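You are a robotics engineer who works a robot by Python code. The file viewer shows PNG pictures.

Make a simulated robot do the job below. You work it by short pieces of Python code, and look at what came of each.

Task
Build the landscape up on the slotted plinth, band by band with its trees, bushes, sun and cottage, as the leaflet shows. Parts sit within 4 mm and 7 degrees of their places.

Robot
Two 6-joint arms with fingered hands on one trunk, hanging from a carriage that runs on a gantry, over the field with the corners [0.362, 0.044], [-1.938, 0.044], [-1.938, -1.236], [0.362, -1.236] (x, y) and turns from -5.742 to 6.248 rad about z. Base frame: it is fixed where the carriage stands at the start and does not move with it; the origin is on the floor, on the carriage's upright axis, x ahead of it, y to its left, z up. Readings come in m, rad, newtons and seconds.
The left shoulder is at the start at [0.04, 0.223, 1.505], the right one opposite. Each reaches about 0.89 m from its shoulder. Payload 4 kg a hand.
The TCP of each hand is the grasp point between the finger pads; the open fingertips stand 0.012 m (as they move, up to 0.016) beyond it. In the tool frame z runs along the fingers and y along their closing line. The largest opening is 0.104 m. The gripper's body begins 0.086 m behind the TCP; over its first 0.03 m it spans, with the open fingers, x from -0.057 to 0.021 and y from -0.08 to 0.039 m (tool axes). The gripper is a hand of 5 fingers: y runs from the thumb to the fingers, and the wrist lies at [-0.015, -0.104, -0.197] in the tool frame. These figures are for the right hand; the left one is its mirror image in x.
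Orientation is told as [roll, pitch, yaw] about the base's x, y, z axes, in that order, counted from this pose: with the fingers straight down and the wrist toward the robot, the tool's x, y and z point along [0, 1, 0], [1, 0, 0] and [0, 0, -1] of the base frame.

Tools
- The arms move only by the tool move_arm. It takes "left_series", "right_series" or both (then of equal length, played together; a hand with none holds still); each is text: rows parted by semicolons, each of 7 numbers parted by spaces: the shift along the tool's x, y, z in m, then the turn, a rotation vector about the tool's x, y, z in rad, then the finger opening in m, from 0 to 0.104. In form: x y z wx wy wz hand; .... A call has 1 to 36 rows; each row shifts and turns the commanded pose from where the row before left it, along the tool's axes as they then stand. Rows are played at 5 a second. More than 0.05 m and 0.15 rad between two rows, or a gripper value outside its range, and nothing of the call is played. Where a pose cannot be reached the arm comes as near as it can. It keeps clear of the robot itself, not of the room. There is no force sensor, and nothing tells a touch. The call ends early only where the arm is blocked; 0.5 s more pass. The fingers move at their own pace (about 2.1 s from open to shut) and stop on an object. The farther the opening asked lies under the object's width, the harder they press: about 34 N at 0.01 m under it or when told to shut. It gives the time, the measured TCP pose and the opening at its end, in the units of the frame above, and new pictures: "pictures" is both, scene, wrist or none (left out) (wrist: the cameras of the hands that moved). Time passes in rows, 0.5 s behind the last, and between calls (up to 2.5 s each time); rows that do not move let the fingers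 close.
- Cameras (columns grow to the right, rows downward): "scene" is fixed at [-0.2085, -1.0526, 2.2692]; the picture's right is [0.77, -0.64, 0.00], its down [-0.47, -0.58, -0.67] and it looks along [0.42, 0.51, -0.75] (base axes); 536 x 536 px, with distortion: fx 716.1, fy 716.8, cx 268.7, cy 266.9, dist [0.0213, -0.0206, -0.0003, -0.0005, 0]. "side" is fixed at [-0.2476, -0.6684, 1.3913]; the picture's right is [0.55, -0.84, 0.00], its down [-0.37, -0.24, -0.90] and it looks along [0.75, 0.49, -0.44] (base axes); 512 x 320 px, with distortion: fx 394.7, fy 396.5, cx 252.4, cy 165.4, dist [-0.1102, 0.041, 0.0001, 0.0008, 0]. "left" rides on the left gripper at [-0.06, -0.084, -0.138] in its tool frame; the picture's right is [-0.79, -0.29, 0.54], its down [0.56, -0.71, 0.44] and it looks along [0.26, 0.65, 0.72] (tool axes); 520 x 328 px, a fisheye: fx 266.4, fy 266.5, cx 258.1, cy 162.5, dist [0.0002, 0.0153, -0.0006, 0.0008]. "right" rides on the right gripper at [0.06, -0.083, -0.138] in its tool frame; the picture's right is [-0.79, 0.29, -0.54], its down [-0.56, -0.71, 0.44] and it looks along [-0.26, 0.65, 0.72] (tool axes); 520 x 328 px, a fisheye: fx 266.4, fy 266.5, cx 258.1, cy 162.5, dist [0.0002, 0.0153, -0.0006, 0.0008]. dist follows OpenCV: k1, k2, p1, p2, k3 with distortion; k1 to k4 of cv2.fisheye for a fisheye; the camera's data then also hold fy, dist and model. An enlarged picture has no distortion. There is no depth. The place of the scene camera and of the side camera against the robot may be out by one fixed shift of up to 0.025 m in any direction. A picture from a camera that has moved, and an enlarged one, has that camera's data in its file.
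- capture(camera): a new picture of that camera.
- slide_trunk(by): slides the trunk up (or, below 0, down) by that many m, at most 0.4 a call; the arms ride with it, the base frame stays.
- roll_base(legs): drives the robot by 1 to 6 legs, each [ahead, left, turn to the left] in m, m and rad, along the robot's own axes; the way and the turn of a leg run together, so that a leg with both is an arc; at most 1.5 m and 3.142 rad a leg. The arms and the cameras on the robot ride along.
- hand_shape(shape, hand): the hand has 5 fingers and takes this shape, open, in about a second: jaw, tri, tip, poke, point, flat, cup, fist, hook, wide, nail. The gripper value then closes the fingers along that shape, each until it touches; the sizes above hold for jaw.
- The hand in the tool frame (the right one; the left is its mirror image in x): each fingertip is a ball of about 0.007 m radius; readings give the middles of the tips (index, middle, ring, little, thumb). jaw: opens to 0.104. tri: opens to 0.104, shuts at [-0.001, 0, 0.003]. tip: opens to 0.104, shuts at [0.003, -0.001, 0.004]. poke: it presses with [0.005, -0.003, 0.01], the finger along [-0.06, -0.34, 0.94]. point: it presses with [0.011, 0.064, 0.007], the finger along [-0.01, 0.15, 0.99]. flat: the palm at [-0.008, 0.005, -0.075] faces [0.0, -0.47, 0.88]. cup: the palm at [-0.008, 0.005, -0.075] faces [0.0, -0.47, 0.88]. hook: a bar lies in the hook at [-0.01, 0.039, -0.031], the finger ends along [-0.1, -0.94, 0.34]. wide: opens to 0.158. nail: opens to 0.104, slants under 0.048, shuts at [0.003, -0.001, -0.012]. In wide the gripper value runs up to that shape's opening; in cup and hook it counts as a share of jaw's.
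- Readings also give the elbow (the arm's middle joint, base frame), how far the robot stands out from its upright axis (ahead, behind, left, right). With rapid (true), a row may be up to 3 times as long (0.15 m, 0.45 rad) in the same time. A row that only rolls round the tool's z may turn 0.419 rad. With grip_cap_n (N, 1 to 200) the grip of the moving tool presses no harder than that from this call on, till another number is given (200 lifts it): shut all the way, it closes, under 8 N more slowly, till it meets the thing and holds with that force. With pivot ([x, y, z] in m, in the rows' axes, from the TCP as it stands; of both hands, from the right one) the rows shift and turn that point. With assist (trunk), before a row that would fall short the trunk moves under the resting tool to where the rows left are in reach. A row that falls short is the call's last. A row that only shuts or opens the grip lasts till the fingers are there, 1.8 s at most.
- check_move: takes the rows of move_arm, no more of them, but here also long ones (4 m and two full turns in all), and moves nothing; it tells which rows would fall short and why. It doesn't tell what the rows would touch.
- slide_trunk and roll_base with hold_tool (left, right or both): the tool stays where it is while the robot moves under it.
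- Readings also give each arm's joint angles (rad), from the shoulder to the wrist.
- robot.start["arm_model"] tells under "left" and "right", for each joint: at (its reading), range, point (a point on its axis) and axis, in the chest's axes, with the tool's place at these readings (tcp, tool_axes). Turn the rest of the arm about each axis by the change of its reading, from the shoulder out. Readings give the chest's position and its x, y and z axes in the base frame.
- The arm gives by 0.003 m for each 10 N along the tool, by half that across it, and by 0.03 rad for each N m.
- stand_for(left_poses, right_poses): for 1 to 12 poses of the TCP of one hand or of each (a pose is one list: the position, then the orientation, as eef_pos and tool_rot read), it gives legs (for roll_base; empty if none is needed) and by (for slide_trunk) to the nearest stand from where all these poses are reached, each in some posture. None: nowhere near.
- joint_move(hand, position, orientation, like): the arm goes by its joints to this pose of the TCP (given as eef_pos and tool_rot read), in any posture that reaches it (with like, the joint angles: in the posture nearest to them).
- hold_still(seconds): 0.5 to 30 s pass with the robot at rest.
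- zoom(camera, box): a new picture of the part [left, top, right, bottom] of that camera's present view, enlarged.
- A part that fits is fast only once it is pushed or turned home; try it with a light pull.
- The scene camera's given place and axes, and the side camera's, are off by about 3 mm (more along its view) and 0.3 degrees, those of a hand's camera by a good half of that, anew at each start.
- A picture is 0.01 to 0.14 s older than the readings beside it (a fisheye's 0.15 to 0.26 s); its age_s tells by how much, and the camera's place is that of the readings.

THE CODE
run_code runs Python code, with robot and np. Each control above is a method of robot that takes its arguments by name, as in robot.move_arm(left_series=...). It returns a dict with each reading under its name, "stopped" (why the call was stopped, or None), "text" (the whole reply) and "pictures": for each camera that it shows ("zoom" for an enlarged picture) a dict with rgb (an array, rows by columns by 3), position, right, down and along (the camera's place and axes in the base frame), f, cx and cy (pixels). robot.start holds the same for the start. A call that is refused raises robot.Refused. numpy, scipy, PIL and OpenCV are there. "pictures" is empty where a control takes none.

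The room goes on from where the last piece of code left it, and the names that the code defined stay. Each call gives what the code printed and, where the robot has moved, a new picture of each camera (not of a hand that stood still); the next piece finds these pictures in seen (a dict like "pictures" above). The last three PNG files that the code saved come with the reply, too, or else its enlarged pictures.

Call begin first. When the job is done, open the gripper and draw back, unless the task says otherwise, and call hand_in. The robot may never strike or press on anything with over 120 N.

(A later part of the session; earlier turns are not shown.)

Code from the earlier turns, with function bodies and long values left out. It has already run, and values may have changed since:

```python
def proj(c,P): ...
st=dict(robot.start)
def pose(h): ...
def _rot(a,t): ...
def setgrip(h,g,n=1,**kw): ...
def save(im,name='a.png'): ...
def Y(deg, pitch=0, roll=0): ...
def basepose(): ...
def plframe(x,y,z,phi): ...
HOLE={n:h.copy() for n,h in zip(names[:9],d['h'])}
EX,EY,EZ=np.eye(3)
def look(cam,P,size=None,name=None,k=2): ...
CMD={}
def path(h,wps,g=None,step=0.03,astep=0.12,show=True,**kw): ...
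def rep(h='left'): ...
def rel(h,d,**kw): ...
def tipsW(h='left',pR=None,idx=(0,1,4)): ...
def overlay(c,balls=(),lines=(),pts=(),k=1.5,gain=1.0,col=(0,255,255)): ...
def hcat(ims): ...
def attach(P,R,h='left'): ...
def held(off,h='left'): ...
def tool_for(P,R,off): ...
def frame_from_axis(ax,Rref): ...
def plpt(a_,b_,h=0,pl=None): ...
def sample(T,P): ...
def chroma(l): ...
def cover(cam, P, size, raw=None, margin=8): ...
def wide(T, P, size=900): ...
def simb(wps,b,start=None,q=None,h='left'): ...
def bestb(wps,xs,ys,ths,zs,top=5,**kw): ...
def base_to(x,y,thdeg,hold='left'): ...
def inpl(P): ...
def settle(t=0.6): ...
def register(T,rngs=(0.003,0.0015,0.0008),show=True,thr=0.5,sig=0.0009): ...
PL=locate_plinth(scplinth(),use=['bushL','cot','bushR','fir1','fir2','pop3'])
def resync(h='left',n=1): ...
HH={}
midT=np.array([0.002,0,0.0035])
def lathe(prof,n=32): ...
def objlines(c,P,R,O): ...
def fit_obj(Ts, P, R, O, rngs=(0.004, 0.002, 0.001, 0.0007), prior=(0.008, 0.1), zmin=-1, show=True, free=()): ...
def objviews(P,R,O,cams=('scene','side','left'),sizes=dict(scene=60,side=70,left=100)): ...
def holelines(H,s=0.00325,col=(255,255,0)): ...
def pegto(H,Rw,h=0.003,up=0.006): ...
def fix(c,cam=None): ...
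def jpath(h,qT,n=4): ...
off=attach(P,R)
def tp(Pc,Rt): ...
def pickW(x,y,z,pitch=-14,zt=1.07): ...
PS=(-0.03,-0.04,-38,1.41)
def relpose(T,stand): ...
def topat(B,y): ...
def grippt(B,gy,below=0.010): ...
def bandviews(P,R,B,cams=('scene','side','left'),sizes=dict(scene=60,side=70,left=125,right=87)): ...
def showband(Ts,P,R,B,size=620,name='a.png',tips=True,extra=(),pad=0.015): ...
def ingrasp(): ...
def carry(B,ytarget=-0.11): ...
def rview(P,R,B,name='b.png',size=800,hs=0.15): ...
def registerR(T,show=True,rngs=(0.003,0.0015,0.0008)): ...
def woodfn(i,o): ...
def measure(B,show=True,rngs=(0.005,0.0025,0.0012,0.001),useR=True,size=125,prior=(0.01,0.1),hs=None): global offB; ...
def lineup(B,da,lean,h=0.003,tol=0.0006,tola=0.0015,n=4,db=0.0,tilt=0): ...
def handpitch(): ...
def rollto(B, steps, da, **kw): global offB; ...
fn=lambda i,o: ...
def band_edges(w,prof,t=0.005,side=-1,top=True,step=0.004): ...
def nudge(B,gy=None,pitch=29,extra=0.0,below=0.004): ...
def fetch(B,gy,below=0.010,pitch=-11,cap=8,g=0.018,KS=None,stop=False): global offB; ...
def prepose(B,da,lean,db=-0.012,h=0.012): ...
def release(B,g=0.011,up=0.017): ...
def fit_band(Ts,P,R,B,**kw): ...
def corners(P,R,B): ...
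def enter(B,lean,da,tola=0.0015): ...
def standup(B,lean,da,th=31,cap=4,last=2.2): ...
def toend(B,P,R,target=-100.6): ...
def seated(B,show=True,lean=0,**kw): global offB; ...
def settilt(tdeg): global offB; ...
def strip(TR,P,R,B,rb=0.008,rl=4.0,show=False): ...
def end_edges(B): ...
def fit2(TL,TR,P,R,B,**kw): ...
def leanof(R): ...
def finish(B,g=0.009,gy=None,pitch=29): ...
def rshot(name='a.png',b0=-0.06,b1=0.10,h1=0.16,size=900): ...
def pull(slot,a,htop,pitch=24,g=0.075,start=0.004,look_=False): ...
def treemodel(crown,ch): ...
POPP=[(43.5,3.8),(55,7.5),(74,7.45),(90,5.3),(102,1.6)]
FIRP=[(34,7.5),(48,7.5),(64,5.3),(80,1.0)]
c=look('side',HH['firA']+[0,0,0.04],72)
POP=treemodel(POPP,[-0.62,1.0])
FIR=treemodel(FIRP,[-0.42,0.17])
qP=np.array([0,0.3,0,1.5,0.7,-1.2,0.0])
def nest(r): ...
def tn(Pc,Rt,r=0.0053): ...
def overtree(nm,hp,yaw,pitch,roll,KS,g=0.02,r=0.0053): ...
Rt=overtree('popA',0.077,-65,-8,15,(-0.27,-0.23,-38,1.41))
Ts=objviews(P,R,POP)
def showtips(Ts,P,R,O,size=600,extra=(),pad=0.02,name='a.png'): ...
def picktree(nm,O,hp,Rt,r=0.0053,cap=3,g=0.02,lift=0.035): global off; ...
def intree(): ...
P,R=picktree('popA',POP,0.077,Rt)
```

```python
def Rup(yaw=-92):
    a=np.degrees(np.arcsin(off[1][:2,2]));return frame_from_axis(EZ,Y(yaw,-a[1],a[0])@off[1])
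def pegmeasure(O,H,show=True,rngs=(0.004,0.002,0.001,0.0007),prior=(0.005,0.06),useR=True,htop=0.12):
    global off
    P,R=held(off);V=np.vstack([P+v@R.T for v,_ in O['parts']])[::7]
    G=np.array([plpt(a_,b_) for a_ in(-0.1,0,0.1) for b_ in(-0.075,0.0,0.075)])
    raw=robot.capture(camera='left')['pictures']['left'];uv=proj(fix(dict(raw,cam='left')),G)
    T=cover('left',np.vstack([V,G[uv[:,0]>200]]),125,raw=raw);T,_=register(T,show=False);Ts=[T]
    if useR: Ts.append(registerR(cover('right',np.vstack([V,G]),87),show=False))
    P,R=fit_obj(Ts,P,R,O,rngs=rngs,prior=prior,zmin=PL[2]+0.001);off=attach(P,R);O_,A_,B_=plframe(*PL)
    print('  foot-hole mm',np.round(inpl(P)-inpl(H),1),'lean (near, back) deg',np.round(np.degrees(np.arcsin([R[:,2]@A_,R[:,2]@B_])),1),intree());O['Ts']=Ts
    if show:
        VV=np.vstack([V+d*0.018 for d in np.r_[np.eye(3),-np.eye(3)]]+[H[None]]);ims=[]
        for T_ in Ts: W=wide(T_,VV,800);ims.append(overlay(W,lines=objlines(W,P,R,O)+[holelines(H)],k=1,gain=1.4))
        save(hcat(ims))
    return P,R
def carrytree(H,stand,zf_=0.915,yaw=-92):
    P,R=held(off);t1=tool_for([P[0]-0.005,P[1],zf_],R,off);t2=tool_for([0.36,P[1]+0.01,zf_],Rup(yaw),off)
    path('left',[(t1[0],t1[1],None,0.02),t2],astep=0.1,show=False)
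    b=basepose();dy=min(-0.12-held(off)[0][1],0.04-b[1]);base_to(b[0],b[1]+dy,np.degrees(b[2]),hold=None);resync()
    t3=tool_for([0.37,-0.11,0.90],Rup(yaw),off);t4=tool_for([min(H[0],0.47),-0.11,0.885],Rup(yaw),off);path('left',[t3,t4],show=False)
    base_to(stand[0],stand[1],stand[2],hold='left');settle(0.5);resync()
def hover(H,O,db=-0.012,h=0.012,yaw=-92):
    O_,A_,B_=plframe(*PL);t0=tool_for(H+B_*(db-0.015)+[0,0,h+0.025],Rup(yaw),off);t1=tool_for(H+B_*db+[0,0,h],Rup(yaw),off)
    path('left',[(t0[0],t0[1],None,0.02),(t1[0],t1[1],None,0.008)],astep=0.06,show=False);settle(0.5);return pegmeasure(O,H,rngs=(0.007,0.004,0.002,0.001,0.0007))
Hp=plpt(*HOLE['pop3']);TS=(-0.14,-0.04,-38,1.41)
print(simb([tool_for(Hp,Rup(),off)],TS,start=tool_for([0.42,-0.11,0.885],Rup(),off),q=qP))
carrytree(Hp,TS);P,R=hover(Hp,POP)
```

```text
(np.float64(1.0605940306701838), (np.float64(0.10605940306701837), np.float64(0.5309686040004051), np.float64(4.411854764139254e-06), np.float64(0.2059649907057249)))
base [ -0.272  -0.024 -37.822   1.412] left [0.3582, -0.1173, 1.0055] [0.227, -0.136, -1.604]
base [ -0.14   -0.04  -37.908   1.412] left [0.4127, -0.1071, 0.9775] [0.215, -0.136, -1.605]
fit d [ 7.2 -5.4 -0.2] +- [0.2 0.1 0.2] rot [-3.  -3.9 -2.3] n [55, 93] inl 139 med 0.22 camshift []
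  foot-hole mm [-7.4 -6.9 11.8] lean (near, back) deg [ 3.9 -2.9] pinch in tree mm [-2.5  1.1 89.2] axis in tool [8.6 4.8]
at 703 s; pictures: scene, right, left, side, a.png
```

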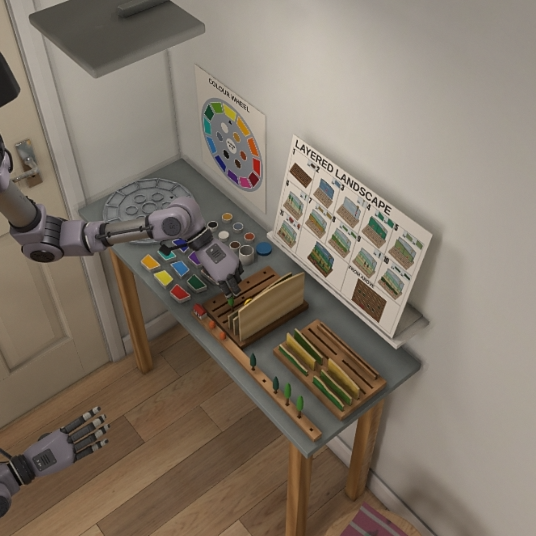

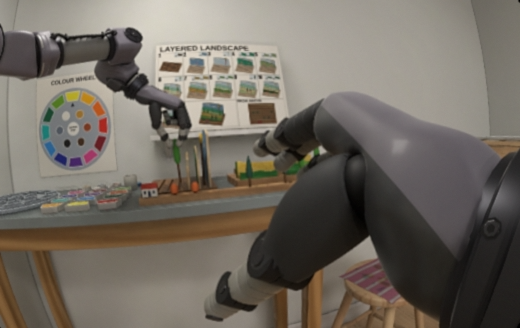

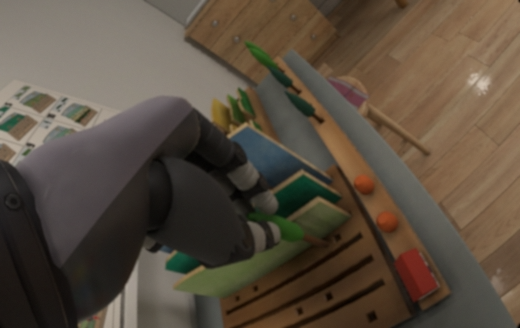

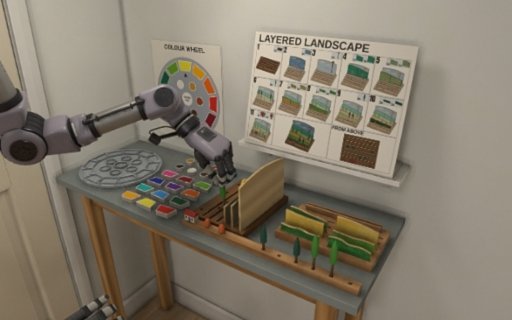

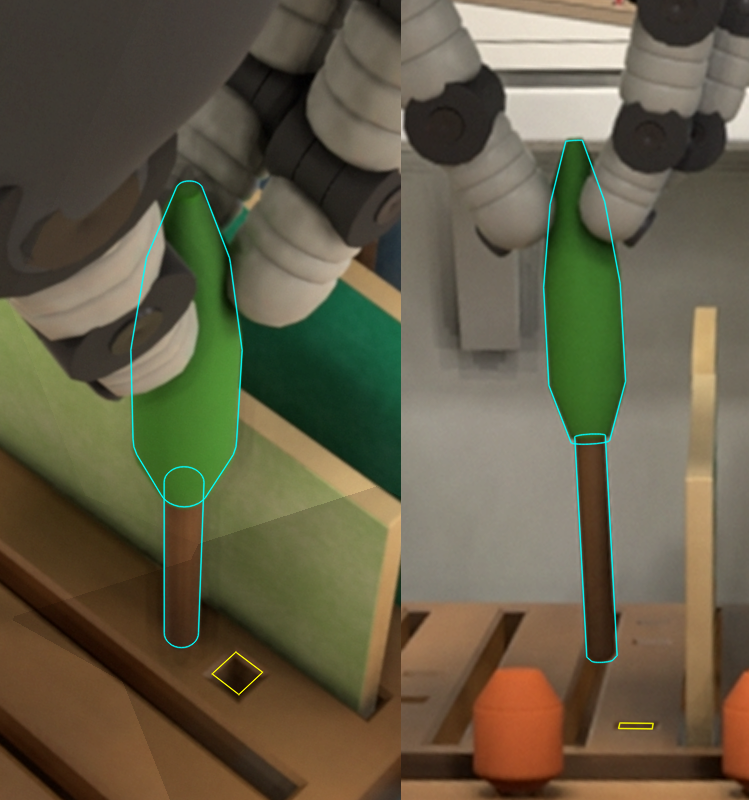

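```python
def pegline(H,O,tol=0.0008,n=5,yaw=-92,lean=0,**kw):
    for i in range(n):
        Rw=_rot(plframe(*PL)[1],np.radians(lean))@Rup(yaw);pegto(H,Rw,h=0.003,up=0.004);P,R=pegmeasure(O,H,rngs=(0.003,0.0015,0.001,0.0007),**kw);e=np.linalg.norm((P-H)[:2])
        if e<tol and np.degrees(np.arccos(R[:,2]@Rw[:,2]))<2.0: break
    return P,R,e
def pegin(H,O,P,depth=0.006,**kw):
    d=H-P;rel('left',[d[0]*0.6,d[1]*0.6,d[2]-depth],step=0.002,show=False);settle(0.5);return pegmeasure(O,H,rngs=(0.003,0.0015,0.001,0.0007),**kw)
P,R,e=pegline(Hp,POP)
if e<0.0011: P,R=pegin(Hp,POP,P,0.007)
```

```text
fit d [-4.   0.  -0.1] +- [0.2 0.1 0.2] rot [-0.6  2.   3.4] n [52, 93] inl 129 med 0.15 camshift []
  foot-hole mm [4.  0.1 2.9] lean (near, back) deg [-2.  -0.7] pinch in tree mm [-1.2  0.6 89.3] axis in tool [10.6  4. ]
fit d [0.6 5.1 0.5] +- [0.2 0.1 0.2] rot [3.1 0.2 0.2] n [56, 88] inl 118 med 0.13 camshift []
  foot-hole mm [-0.5 -5.1  3.5] lean (near, back) deg [-0.3  3.1] pinch in tree mm [-1.9 -0.  88.8] axis in tool [10.8  7.1]
fit d [0.6 1.1 0.2] +- [0.3 0.3 0.4] rot [ 1.9 -0.5  0.9] n [42, 32] inl 57 med 0.2 camshift []
  foot-hole mm [-0.5 -1.1  3.2] lean (near, back) deg [0.4 1.9] pinch in tree mm [-2.5  1.8 88.6] axis in tool [10.4  9. ]
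fit d [-2.8  0.4 -0.6] +- [0.3 0.3 0.3] rot [0.7 2.1 0.6] n [47, 32] inl 52 med 0.27 camshift []
  foot-hole mm [ 2.8 -0.3  2.4] lean (near, back) deg [-2.2  0.6] pinch in tree mm [-3.2  2.3 89.1] axis in tool [12.5  9.7]
fit d [-1.  -1.2 -1.8] +- [0.4 0.3 0.3] rot [-0.4  0.6 -0.4] n [44, 32] inl 53 med 0.19 camshift []
  foot-hole mm [0.9 1.2 1.2] lean (near, back) deg [-0.6 -0.5] pinch in tree mm [-3.3  2.8 90.9] axis in tool [13.1  9.2]
at 712 s; pictures: scene, left, side, a.png
```

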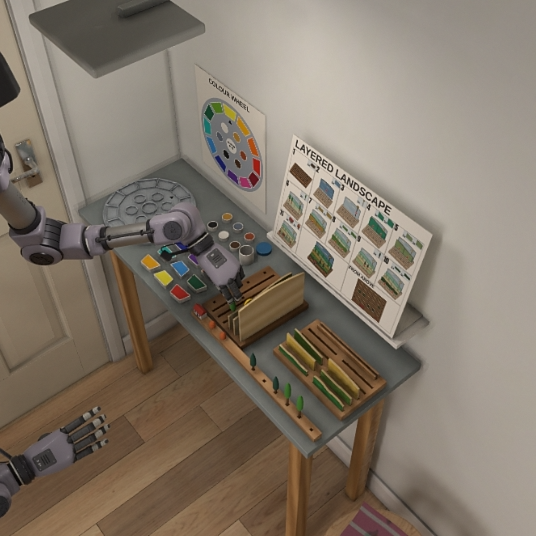

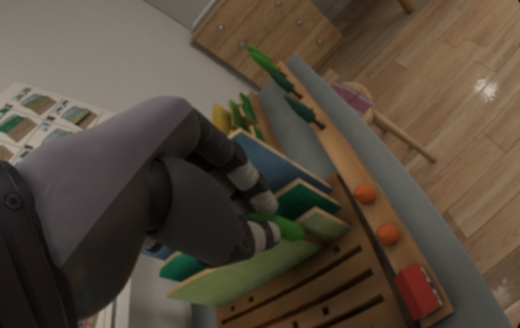

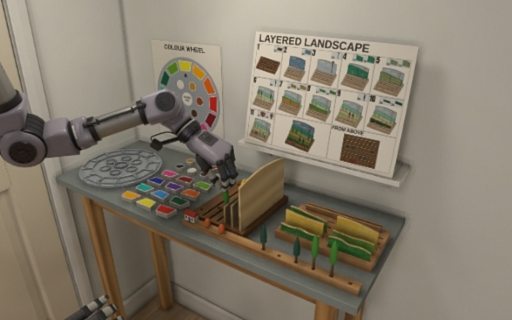

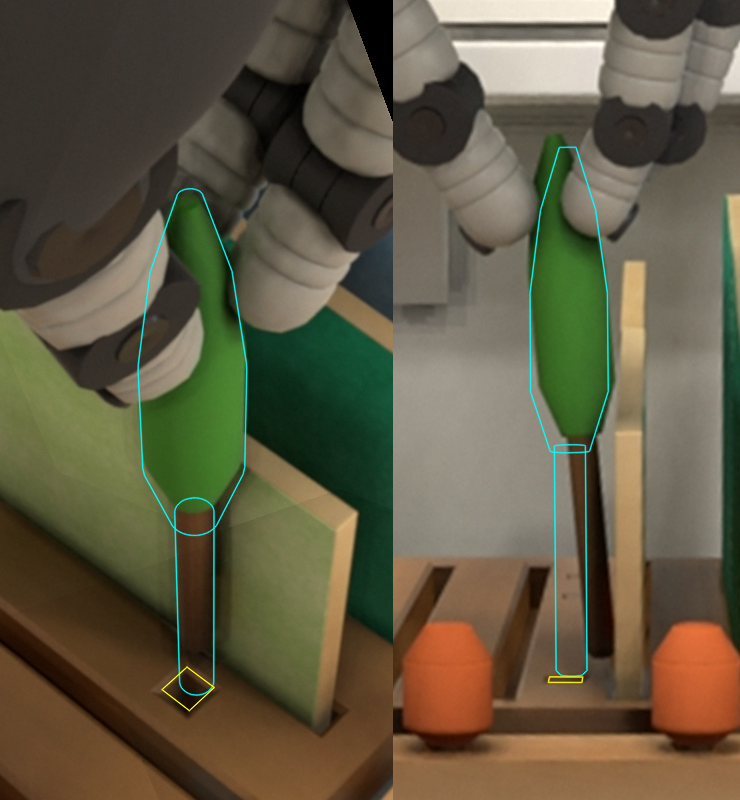

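```python
WR=(0.008,0.006,0.004,0.002,0.001,0.0007)
for i in range(4):
    P,R=pegmeasure(POP,Hp,rngs=WR,prior=(0.008,0.1),show=(i==3));print([st['left_fingertips'][j] for j in(0,1,4)])
    if i<3: settle(0.7)
```

```text
fit d [ 5.3 -6.2  3. ] +- [0.2 0.1 0.2] rot [-5.  -4.5 -2.7] n [49, 94] inl 118 med 0.16 camshift []
  foot-hole mm [-4.6  7.2  4.2] lean (near, back) deg [ 4.  -5.3] pinch in tree mm [-1.5  1.8 88.7] axis in tool [8.7 4.3]
[[-0.007, 0.0093, 0.0039], [0.0096, 0.0105, 0.0038], [0.0001, -0.0099, 0.0024]]
fit d [ 0.   0.  -0.1] +- [0.2 0.1 0.2] rot [-0.2  0.5  3.6] n [52, 93] inl 125 med 0.13 camshift []
  foot-hole mm [-4.6  7.2  4.1] lean (near, back) deg [ 3.9 -5.3] pinch in tree mm [-1.6  1.8 88.8] axis in tool [8.8 4.4]
[[-0.007, 0.0093, 0.0039], [0.0096, 0.0105, 0.0038], [0.0001, -0.0099, 0.0024]]
fit d [ 0. -0. -0.] +- [0.2 0.1 0.2] rot [ 0.3 -0.7 -4.2] n [48, 93] inl 117 med 0.13 camshift []
  foot-hole mm [-4.6  7.2  4.1] lean (near, back) deg [ 4.1 -5.3] pinch in tree mm [-1.3  1.9 88.9] axis in tool [8.5 4.3]
[[-0.007, 0.0093, 0.0039], [0.0096, 0.0105, 0.0038], [0.0001, -0.0099, 0.0024]]
fit d [ 0. -0. -0.] +- [0.2 0.1 0.2] rot [-0.2  0.6  3. ] n [51, 93] inl 113 med 0.13 camshift []
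  foot-hole mm [-4.6  7.2  4.1] lean (near, back) deg [ 3.9 -5.3] pinch in tree mm [-1.6  1.8 88.9] axis in tool [8.8 4.3]
[[-0.007, 0.0093, 0.0039], [0.0096, 0.0105, 0.0038], [0.0001, -0.0099, 0.0024]]
at 714 s; pictures: scene, side, a.png
```

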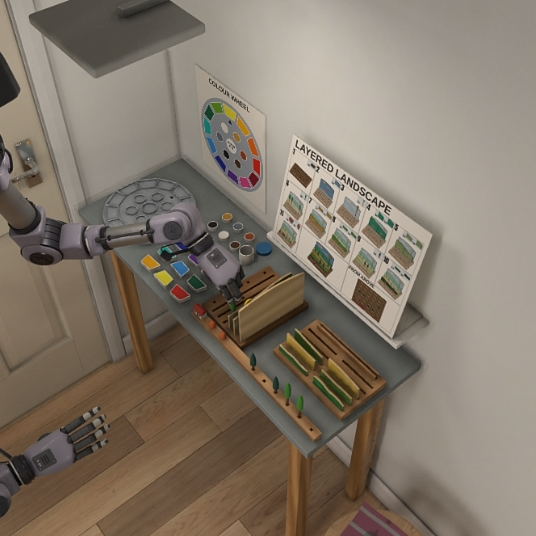

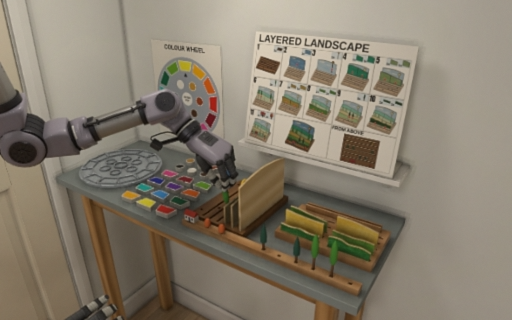

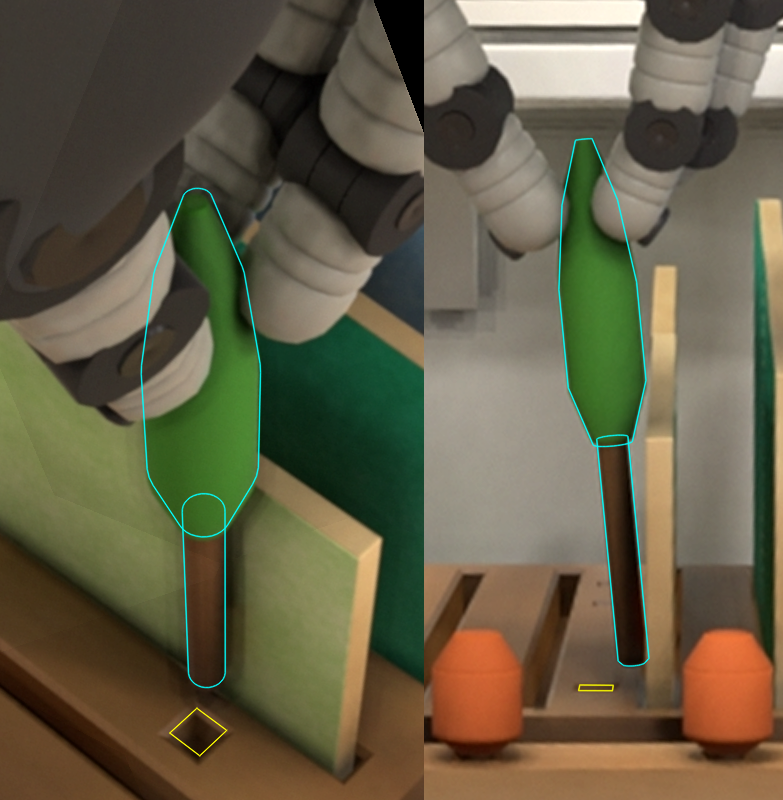

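```python
def pegline(H,O,tol=0.0009,n=5,yaw=-92,lean=0,h=0.0022,**kw):
    for i in range(n):
        Rw=_rot(plframe(*PL)[1],np.radians(lean))@Rup(yaw)
        if i>0 and ang<2.5:
            d=H+[0,0,h]-P;p=CMD['left'][0];path('left',[(p+[d[0],d[1],d[2]+0.003],None,None,0.004),(p+d,None,None,0.003)],show=False);settle(0.5)
        else: pegto(H,Rw,h=h,up=0.003)
        P,R=pegmeasure(O,H,rngs=WR,prior=(0.008,0.1),**kw);e=np.linalg.norm((P-H)[:2]);ang=np.degrees(np.arccos(min(1,R[:,2]@Rw[:,2])))
        if e<tol and ang<3.0: break
    return P,R,e
def pegin(H,O,P,depth=0.003,**kw):
    d=H-P;rel('left',[d[0]*0.5,d[1]*0.5,d[2]-depth],step=0.0025,show=False);settle(0.5);return pegmeasure(O,H,rngs=WR[1:],prior=(0.006,0.1),**kw)
P,R,e=pegline(Hp,POP)
if e<0.0012: P,R=pegin(Hp,POP,P,0.003)
```

```text
fit d [1.  0.5 0.4] +- [0.2 0.1 0.2] rot [ 0.1 -0.3 -2.2] n [50, 91] inl 132 med 0.14 camshift []
  foot-hole mm [-1.  -0.5  2.6] lean (near, back) deg [0.3 0.1] pinch in tree mm [-2.1  1.2 88.5] axis in tool [8.5 4.4]
fit d [ 6.5 -2.1  0.7] +- [0.2 0.1 0.2] rot [-1.3 -3.9  3.2] n [50, 93] inl 133 med 0.18 camshift []
  foot-hole mm [-6.6  1.9  2.9] lean (near, back) deg [ 4.3 -1. ] pinch in tree mm [-2.5  1.5 88.2] axis in tool [4.5 3.4]
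fit d [-1.1  0.5 -0.5] +- [0.2 0.1 0.2] rot [ 0.1  0.4 -3.9] n [47, 92] inl 133 med 0.13 camshift []
  foot-hole mm [ 1.1 -0.5  1.7] lean (near, back) deg [-0.4  0.1] pinch in tree mm [-2.   1.3 88.7] axis in tool [4.8 3.5]
fit d [-0.2 -0.3 -0.3] +- [0.2 0.1 0.2] rot [-0.  -0.   3.9] n [49, 91] inl 127 med 0.17 camshift []
  foot-hole mm [0.1 0.3 1.8] lean (near, back) deg [-0.4  0.1] pinch in tree mm [-1.8  1.7 89.1] axis in tool [4.8 3.5]
fit d [ 0.1 -0.2  0.8] +- [0.2 0.1 0.2] rot [ -0.1  -0.2 -11.3] n [45, 88] inl 128 med 0.16 camshift []
  foot-hole mm [ 0.   0.3 -2.2] lean (near, back) deg [-0.2  0. ] pinch in tree mm [-2.   1.5 88.2] axis in tool [4.7 3.4]
at 722 s; pictures: scene, left, side, a.png
```

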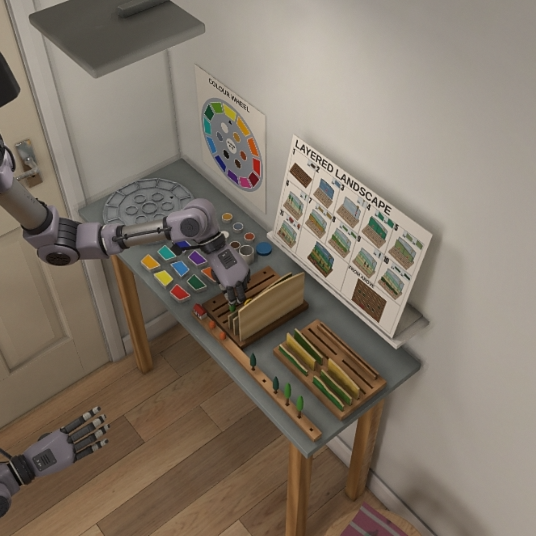

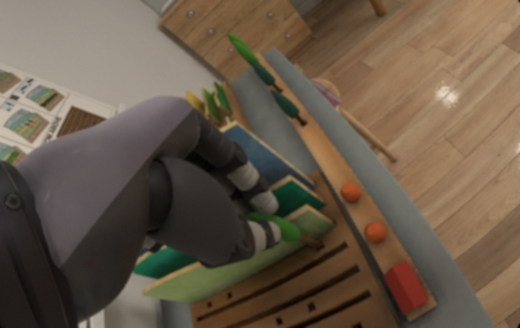

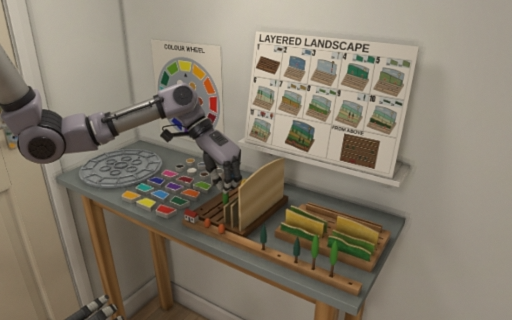

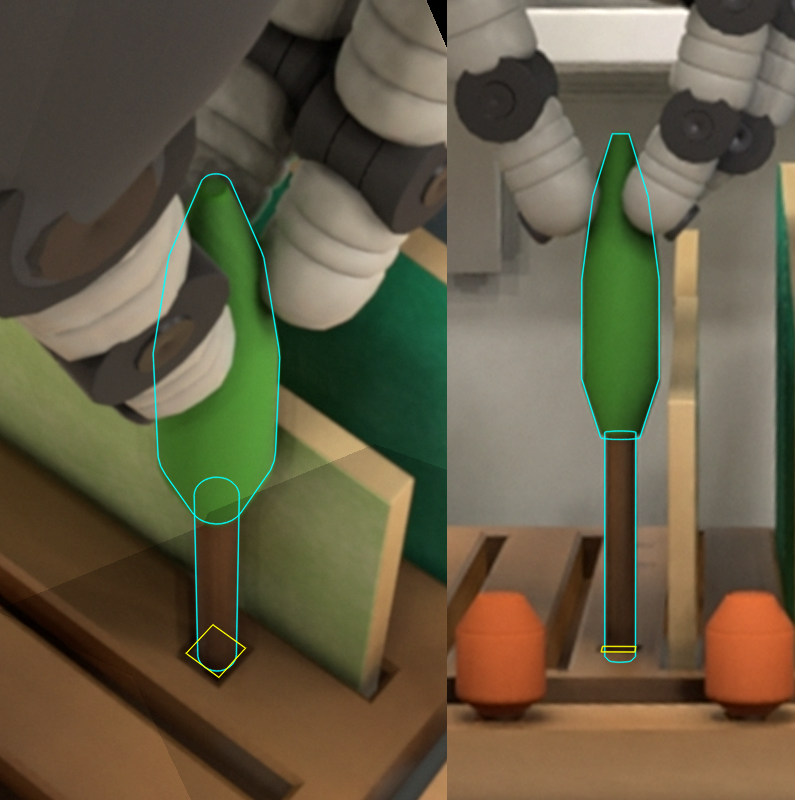

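```python
def pegfinish(H,O,P,R,depth=0.008,dpitch=8,droll=0,g=0.017,show=True):
    global off
    O_,A_,B_=plframe(*PL);p,Rt=CMD['left'];c=p+Rt@nest(0.0053);s=(c-P)@R[:,2];c1=c+[0,0,H[2]-depth-P[2]]-np.r_[R[:2,2]*s,0]*0.7
    R1=_rot(B_,np.radians(droll))@_rot(A_,np.radians(dpitch))@Rt;path('left',[(c1-R1@nest(0.0053),R1,None,0.0015)],astep=0.035,show=False);settle(0.5)
    off=attach(H-[0,0,depth],frame_from_axis(EZ,R));P,R=pegmeasure(O,H,rngs=WR[2:],prior=(0.003,0.05),show=False);im0=rshot(None,b0=-0.07,b1=0.09,size=700)
    assert P[2]-H[2]<-0.0042,'too shallow'
    setgrip('left',g,n=3);p,Rt=CMD['left'];path('left',[(p+[0,0,0.022],None,None,0.005),(p+[0,0,0.05]-B_*0.02,None,None,0.012)],show=False);settle();resync()
    off=attach(H-[0,0,0.012],np.eye(3));P,R=pegmeasure(O,H,rngs=WR[2:],prior=(0.003,0.05),show=show);save(hcat([im0,rshot(None,b0=-0.07,b1=0.09,size=700)]),'b.png');return P,R
P,R=pegfinish(Hp,POP,P,R,dpitch=10)
```

```text
fit d [ 0.1 -0.4 -1.5] +- [0.2 0.2 0.2] rot [-0.1  0.4  0.2] n [50, 78] inl 107 med 0.19 camshift []
  foot-hole mm [-0.1  0.4 -9.5] lean (near, back) deg [-0.4 -0.1] pinch in tree mm [-2.5  1.  89.6] axis in tool [ 4.7 13.2]
fit d [ 0.4 -0.   0.9] +- [0.3 0.2 0.3] rot [ 0.2 -0.1 -0. ] n [50, 87] inl 120 med 0.16 camshift []
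  foot-hole mm [ -0.4   0.  -11.1] lean (near, back) deg [0.1 0.2] pinch in tree mm [  0.3  21.8 140.5] axis in tool [ 4.4 13.7]
at 728 s; pictures: scene, left, side, a.png, b.png
```

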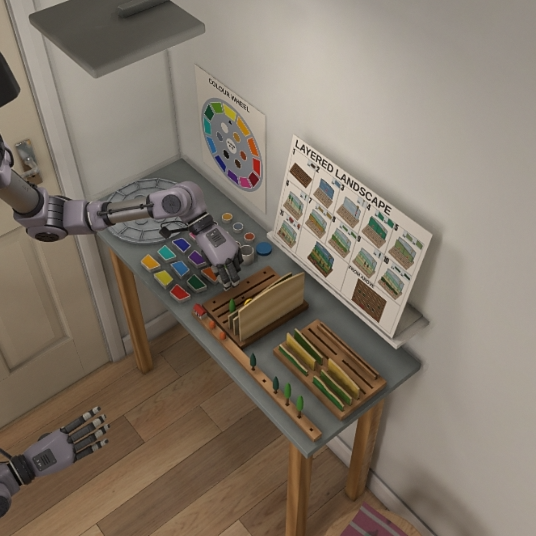

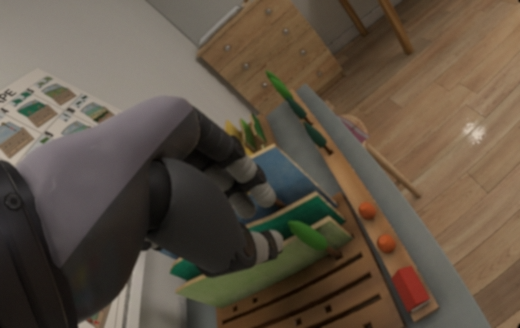

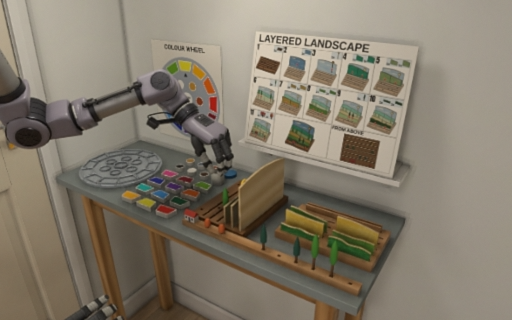

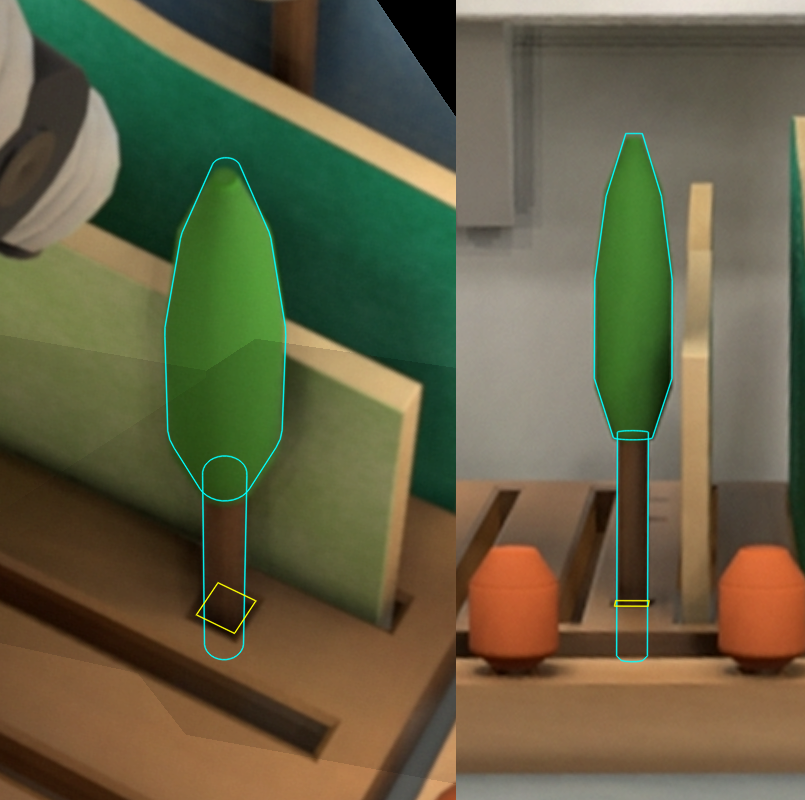

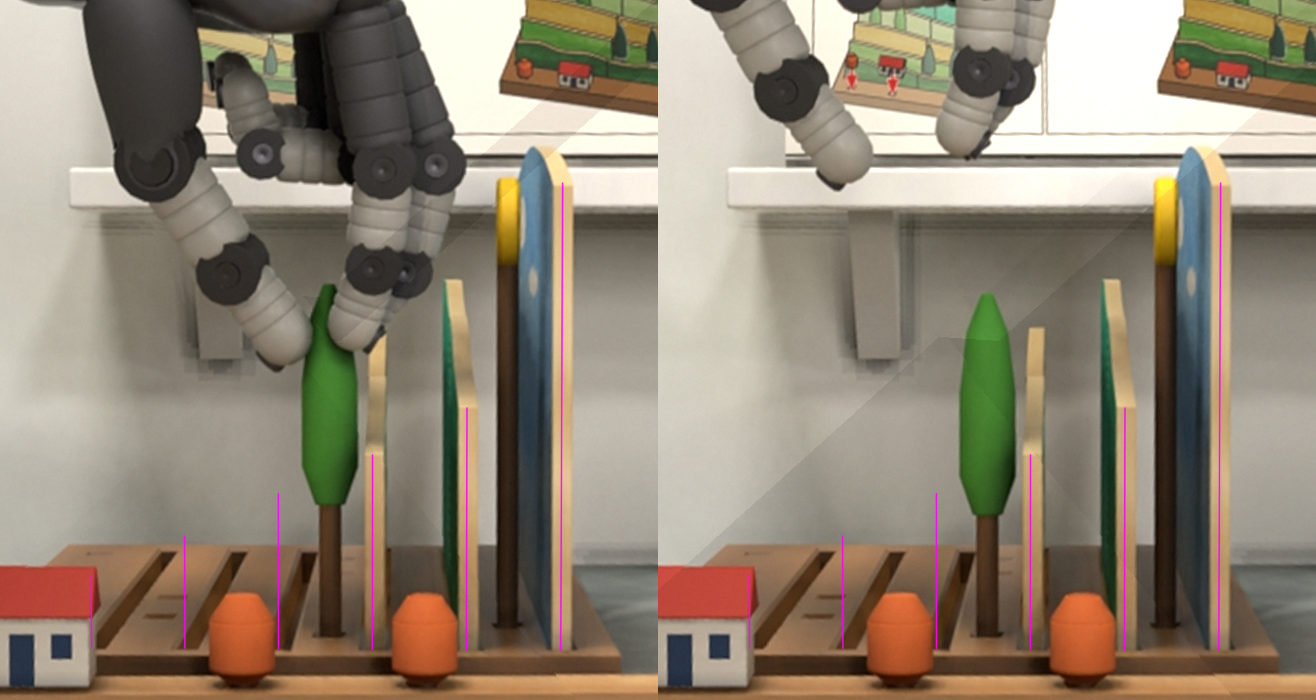

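```python
Rt=overtree('popC',0.0785,-65,-9,23,(-0.28,-0.33,-38,1.41));rep('left');print(np.round(st['left_joint angles'],2))
P,R=HH['popC']-[0,0,0.012],np.eye(3);Ts=objviews(P,R,POP);P,R=fit_obj(Ts,P,R,POP,zmin=0.818,free=(2,),prior=(0.002,0.03));print(P-HH['popC'],R[:,2]);showtips(Ts,P,R,POP,size=700,pad=0.04)
```

```text
base [ -0.279  -0.041 -38.047   1.411] left [0.3273, -0.1219, 1.004] [0.174, -0.177, -1.609]
base [ -0.282  -0.324 -37.961   1.412] left [0.3248, -0.4064, 1.0031] [0.174, -0.176, -1.608]
left at [ 0.3654 -0.4655  0.921 ] meas-cmd [-0.7 -1.  -0.8] [0.12 0.02 0.03] open 0.0177
[ 0.21  0.02  0.    1.5   0.07 -0.83 -0.6 ]
fit d [-1.  -0.5  1.2] +- [0.3 0.2 0.4] rot [-0.   0.2  0.1] n [37, 69, 60] inl 152 med 0.14 camshift [[-0.5, -2.4, 0.1]]
[-0.001  -0.0005 -0.0108] [0.0032 0.0005 1.    ]
at 736 s; pictures: scene, right, left, side, a.png
```

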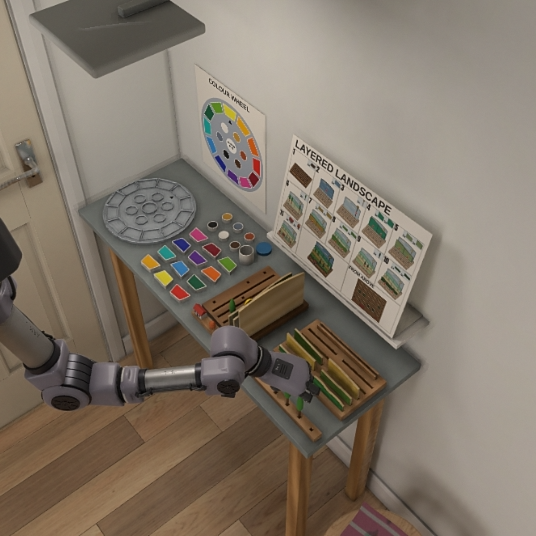

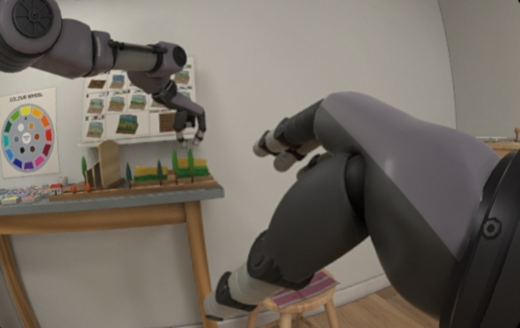

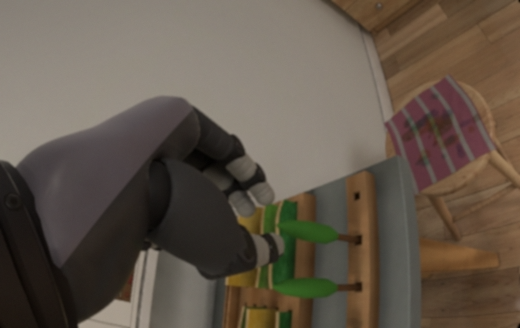

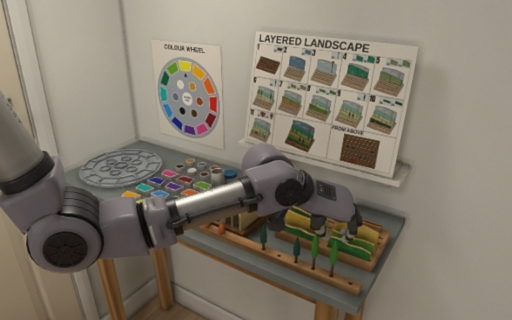

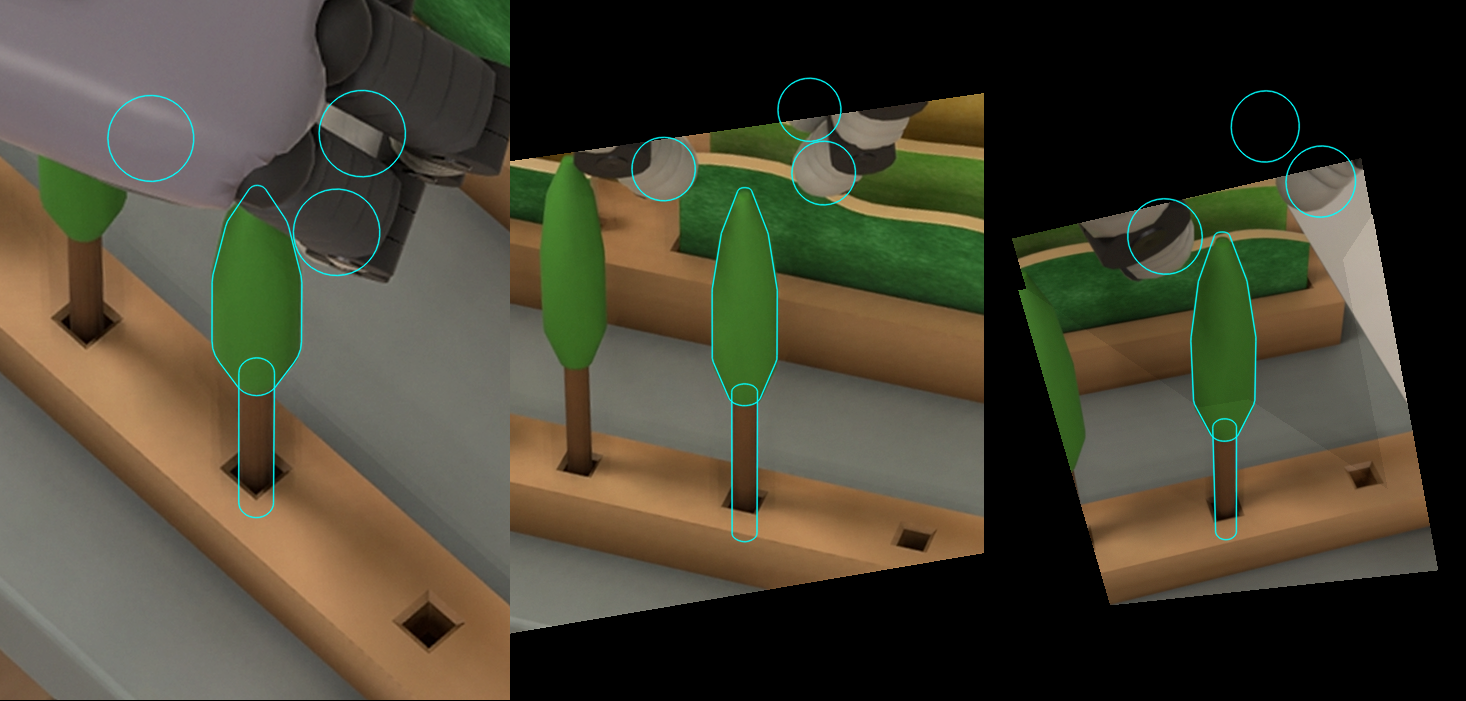

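```python
import inspect
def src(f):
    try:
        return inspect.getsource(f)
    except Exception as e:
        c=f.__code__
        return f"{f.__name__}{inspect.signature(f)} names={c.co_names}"
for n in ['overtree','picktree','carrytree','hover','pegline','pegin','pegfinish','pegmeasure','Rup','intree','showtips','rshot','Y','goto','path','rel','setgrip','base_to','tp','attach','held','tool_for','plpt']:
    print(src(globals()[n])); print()
```

```text
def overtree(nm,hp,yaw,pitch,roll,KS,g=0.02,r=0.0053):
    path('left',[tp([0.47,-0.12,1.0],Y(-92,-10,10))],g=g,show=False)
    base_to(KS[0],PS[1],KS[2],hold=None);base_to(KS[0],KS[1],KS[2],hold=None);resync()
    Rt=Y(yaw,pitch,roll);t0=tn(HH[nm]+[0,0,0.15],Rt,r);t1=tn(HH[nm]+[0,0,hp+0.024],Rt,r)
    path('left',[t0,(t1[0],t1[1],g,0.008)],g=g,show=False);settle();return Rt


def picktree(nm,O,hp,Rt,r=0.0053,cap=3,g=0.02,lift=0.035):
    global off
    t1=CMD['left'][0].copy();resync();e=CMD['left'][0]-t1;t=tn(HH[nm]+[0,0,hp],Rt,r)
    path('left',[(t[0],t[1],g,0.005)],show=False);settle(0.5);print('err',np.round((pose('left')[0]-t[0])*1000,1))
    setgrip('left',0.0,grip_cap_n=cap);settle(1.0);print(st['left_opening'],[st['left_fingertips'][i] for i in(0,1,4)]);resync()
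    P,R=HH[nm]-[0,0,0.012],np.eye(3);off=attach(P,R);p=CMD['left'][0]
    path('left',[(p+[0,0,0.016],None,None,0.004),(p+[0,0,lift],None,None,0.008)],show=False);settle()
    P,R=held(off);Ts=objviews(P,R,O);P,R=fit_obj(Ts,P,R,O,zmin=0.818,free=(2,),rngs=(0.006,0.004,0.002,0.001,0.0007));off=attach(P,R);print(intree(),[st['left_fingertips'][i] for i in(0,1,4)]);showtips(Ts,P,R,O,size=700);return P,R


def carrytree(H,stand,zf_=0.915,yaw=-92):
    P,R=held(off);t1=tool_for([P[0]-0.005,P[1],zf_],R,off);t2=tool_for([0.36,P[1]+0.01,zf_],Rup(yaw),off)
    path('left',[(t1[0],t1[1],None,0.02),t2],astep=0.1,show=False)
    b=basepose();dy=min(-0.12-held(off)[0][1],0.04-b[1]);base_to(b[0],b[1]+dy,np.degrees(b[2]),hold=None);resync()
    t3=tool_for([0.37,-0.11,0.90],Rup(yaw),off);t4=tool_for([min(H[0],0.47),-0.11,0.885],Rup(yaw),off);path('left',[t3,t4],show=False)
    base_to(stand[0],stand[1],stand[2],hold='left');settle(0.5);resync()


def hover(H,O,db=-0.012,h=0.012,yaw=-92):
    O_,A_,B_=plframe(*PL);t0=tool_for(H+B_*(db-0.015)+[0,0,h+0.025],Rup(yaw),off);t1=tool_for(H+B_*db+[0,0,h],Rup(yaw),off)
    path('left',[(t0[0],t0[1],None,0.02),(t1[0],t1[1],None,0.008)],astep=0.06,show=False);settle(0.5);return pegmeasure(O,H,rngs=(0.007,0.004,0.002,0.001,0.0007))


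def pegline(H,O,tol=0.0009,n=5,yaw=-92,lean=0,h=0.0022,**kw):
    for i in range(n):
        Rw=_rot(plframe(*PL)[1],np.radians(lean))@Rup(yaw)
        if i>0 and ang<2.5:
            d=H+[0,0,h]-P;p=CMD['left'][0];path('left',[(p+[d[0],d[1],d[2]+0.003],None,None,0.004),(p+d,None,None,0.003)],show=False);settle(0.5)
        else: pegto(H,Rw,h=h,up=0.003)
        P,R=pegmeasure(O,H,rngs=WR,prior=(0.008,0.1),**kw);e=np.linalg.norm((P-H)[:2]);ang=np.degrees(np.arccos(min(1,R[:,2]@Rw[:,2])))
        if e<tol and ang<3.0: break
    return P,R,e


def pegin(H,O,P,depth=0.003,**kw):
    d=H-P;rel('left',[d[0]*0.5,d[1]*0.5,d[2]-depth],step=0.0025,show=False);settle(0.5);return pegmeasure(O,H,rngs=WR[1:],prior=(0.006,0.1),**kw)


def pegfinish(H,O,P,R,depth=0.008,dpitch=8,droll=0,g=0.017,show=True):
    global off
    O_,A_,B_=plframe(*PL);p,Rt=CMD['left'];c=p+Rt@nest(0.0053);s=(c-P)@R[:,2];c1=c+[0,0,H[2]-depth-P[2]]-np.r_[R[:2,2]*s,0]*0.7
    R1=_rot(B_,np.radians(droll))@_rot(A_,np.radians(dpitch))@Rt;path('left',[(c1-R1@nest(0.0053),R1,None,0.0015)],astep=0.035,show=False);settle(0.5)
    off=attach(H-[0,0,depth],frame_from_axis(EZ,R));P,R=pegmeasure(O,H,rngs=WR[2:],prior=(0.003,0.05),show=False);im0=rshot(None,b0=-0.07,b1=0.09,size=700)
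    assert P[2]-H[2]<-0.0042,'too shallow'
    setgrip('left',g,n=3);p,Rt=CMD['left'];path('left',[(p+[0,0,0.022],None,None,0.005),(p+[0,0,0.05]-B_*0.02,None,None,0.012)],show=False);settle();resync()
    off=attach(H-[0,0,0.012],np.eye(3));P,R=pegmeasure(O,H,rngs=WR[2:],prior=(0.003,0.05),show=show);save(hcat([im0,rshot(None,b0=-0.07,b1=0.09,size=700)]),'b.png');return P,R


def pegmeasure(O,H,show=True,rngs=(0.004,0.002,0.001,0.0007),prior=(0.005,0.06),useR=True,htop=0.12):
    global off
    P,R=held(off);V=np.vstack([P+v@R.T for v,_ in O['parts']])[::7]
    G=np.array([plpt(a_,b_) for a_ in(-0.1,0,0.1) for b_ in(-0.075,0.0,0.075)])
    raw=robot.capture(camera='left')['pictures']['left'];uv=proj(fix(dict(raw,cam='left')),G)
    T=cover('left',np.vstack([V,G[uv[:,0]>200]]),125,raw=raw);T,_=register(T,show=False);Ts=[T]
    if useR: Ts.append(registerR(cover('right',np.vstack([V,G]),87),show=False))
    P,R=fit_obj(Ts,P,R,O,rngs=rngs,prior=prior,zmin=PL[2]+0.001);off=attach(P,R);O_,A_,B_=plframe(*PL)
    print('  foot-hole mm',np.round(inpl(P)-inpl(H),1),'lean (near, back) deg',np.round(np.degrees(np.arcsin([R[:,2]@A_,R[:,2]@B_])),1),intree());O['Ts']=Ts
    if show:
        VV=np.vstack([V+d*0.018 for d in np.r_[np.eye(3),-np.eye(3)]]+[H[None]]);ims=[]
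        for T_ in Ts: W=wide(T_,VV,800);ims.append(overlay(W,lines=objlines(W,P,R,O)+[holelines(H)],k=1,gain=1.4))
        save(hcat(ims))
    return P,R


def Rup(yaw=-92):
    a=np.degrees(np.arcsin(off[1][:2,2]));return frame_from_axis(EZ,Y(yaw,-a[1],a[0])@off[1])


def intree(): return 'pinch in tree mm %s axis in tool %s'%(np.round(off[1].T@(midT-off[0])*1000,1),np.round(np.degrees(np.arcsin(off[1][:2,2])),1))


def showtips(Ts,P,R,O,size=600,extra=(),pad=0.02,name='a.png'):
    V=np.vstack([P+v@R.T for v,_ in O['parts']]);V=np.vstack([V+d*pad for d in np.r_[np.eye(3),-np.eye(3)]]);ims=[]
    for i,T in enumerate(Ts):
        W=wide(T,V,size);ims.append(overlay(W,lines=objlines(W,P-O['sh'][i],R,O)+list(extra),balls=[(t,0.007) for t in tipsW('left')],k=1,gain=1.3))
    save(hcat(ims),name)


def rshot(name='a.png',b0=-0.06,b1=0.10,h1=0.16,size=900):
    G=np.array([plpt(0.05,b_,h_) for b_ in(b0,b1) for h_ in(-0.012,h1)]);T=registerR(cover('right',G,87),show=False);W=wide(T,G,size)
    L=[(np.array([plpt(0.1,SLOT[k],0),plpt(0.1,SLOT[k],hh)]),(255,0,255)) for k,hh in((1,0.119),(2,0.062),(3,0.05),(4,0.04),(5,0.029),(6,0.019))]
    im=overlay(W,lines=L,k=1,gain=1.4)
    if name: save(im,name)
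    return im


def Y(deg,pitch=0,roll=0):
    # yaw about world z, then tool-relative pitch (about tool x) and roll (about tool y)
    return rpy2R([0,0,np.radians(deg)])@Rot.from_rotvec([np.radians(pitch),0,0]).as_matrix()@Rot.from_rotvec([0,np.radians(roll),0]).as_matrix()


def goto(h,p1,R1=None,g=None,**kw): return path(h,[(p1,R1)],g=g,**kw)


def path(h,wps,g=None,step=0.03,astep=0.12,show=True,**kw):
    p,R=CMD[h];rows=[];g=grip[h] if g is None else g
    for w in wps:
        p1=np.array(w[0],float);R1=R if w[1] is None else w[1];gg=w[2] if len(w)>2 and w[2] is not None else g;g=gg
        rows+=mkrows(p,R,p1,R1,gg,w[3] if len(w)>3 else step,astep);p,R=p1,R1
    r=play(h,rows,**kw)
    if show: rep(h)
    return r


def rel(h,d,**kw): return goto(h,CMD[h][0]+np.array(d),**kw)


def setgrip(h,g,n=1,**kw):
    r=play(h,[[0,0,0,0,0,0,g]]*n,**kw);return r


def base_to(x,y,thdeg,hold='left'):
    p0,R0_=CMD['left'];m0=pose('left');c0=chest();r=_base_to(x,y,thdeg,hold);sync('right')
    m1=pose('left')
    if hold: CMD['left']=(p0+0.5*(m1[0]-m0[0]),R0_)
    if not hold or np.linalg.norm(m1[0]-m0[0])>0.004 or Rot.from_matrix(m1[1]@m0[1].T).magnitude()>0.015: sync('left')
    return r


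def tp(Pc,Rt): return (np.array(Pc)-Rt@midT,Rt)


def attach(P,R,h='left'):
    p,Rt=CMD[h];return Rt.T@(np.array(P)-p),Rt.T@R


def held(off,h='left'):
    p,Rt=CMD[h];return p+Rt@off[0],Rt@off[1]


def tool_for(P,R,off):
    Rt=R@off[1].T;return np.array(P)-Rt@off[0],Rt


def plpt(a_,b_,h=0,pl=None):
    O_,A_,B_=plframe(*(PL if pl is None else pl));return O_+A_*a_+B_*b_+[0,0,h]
at 736 s; pictures: none, as the robot has not moved
```

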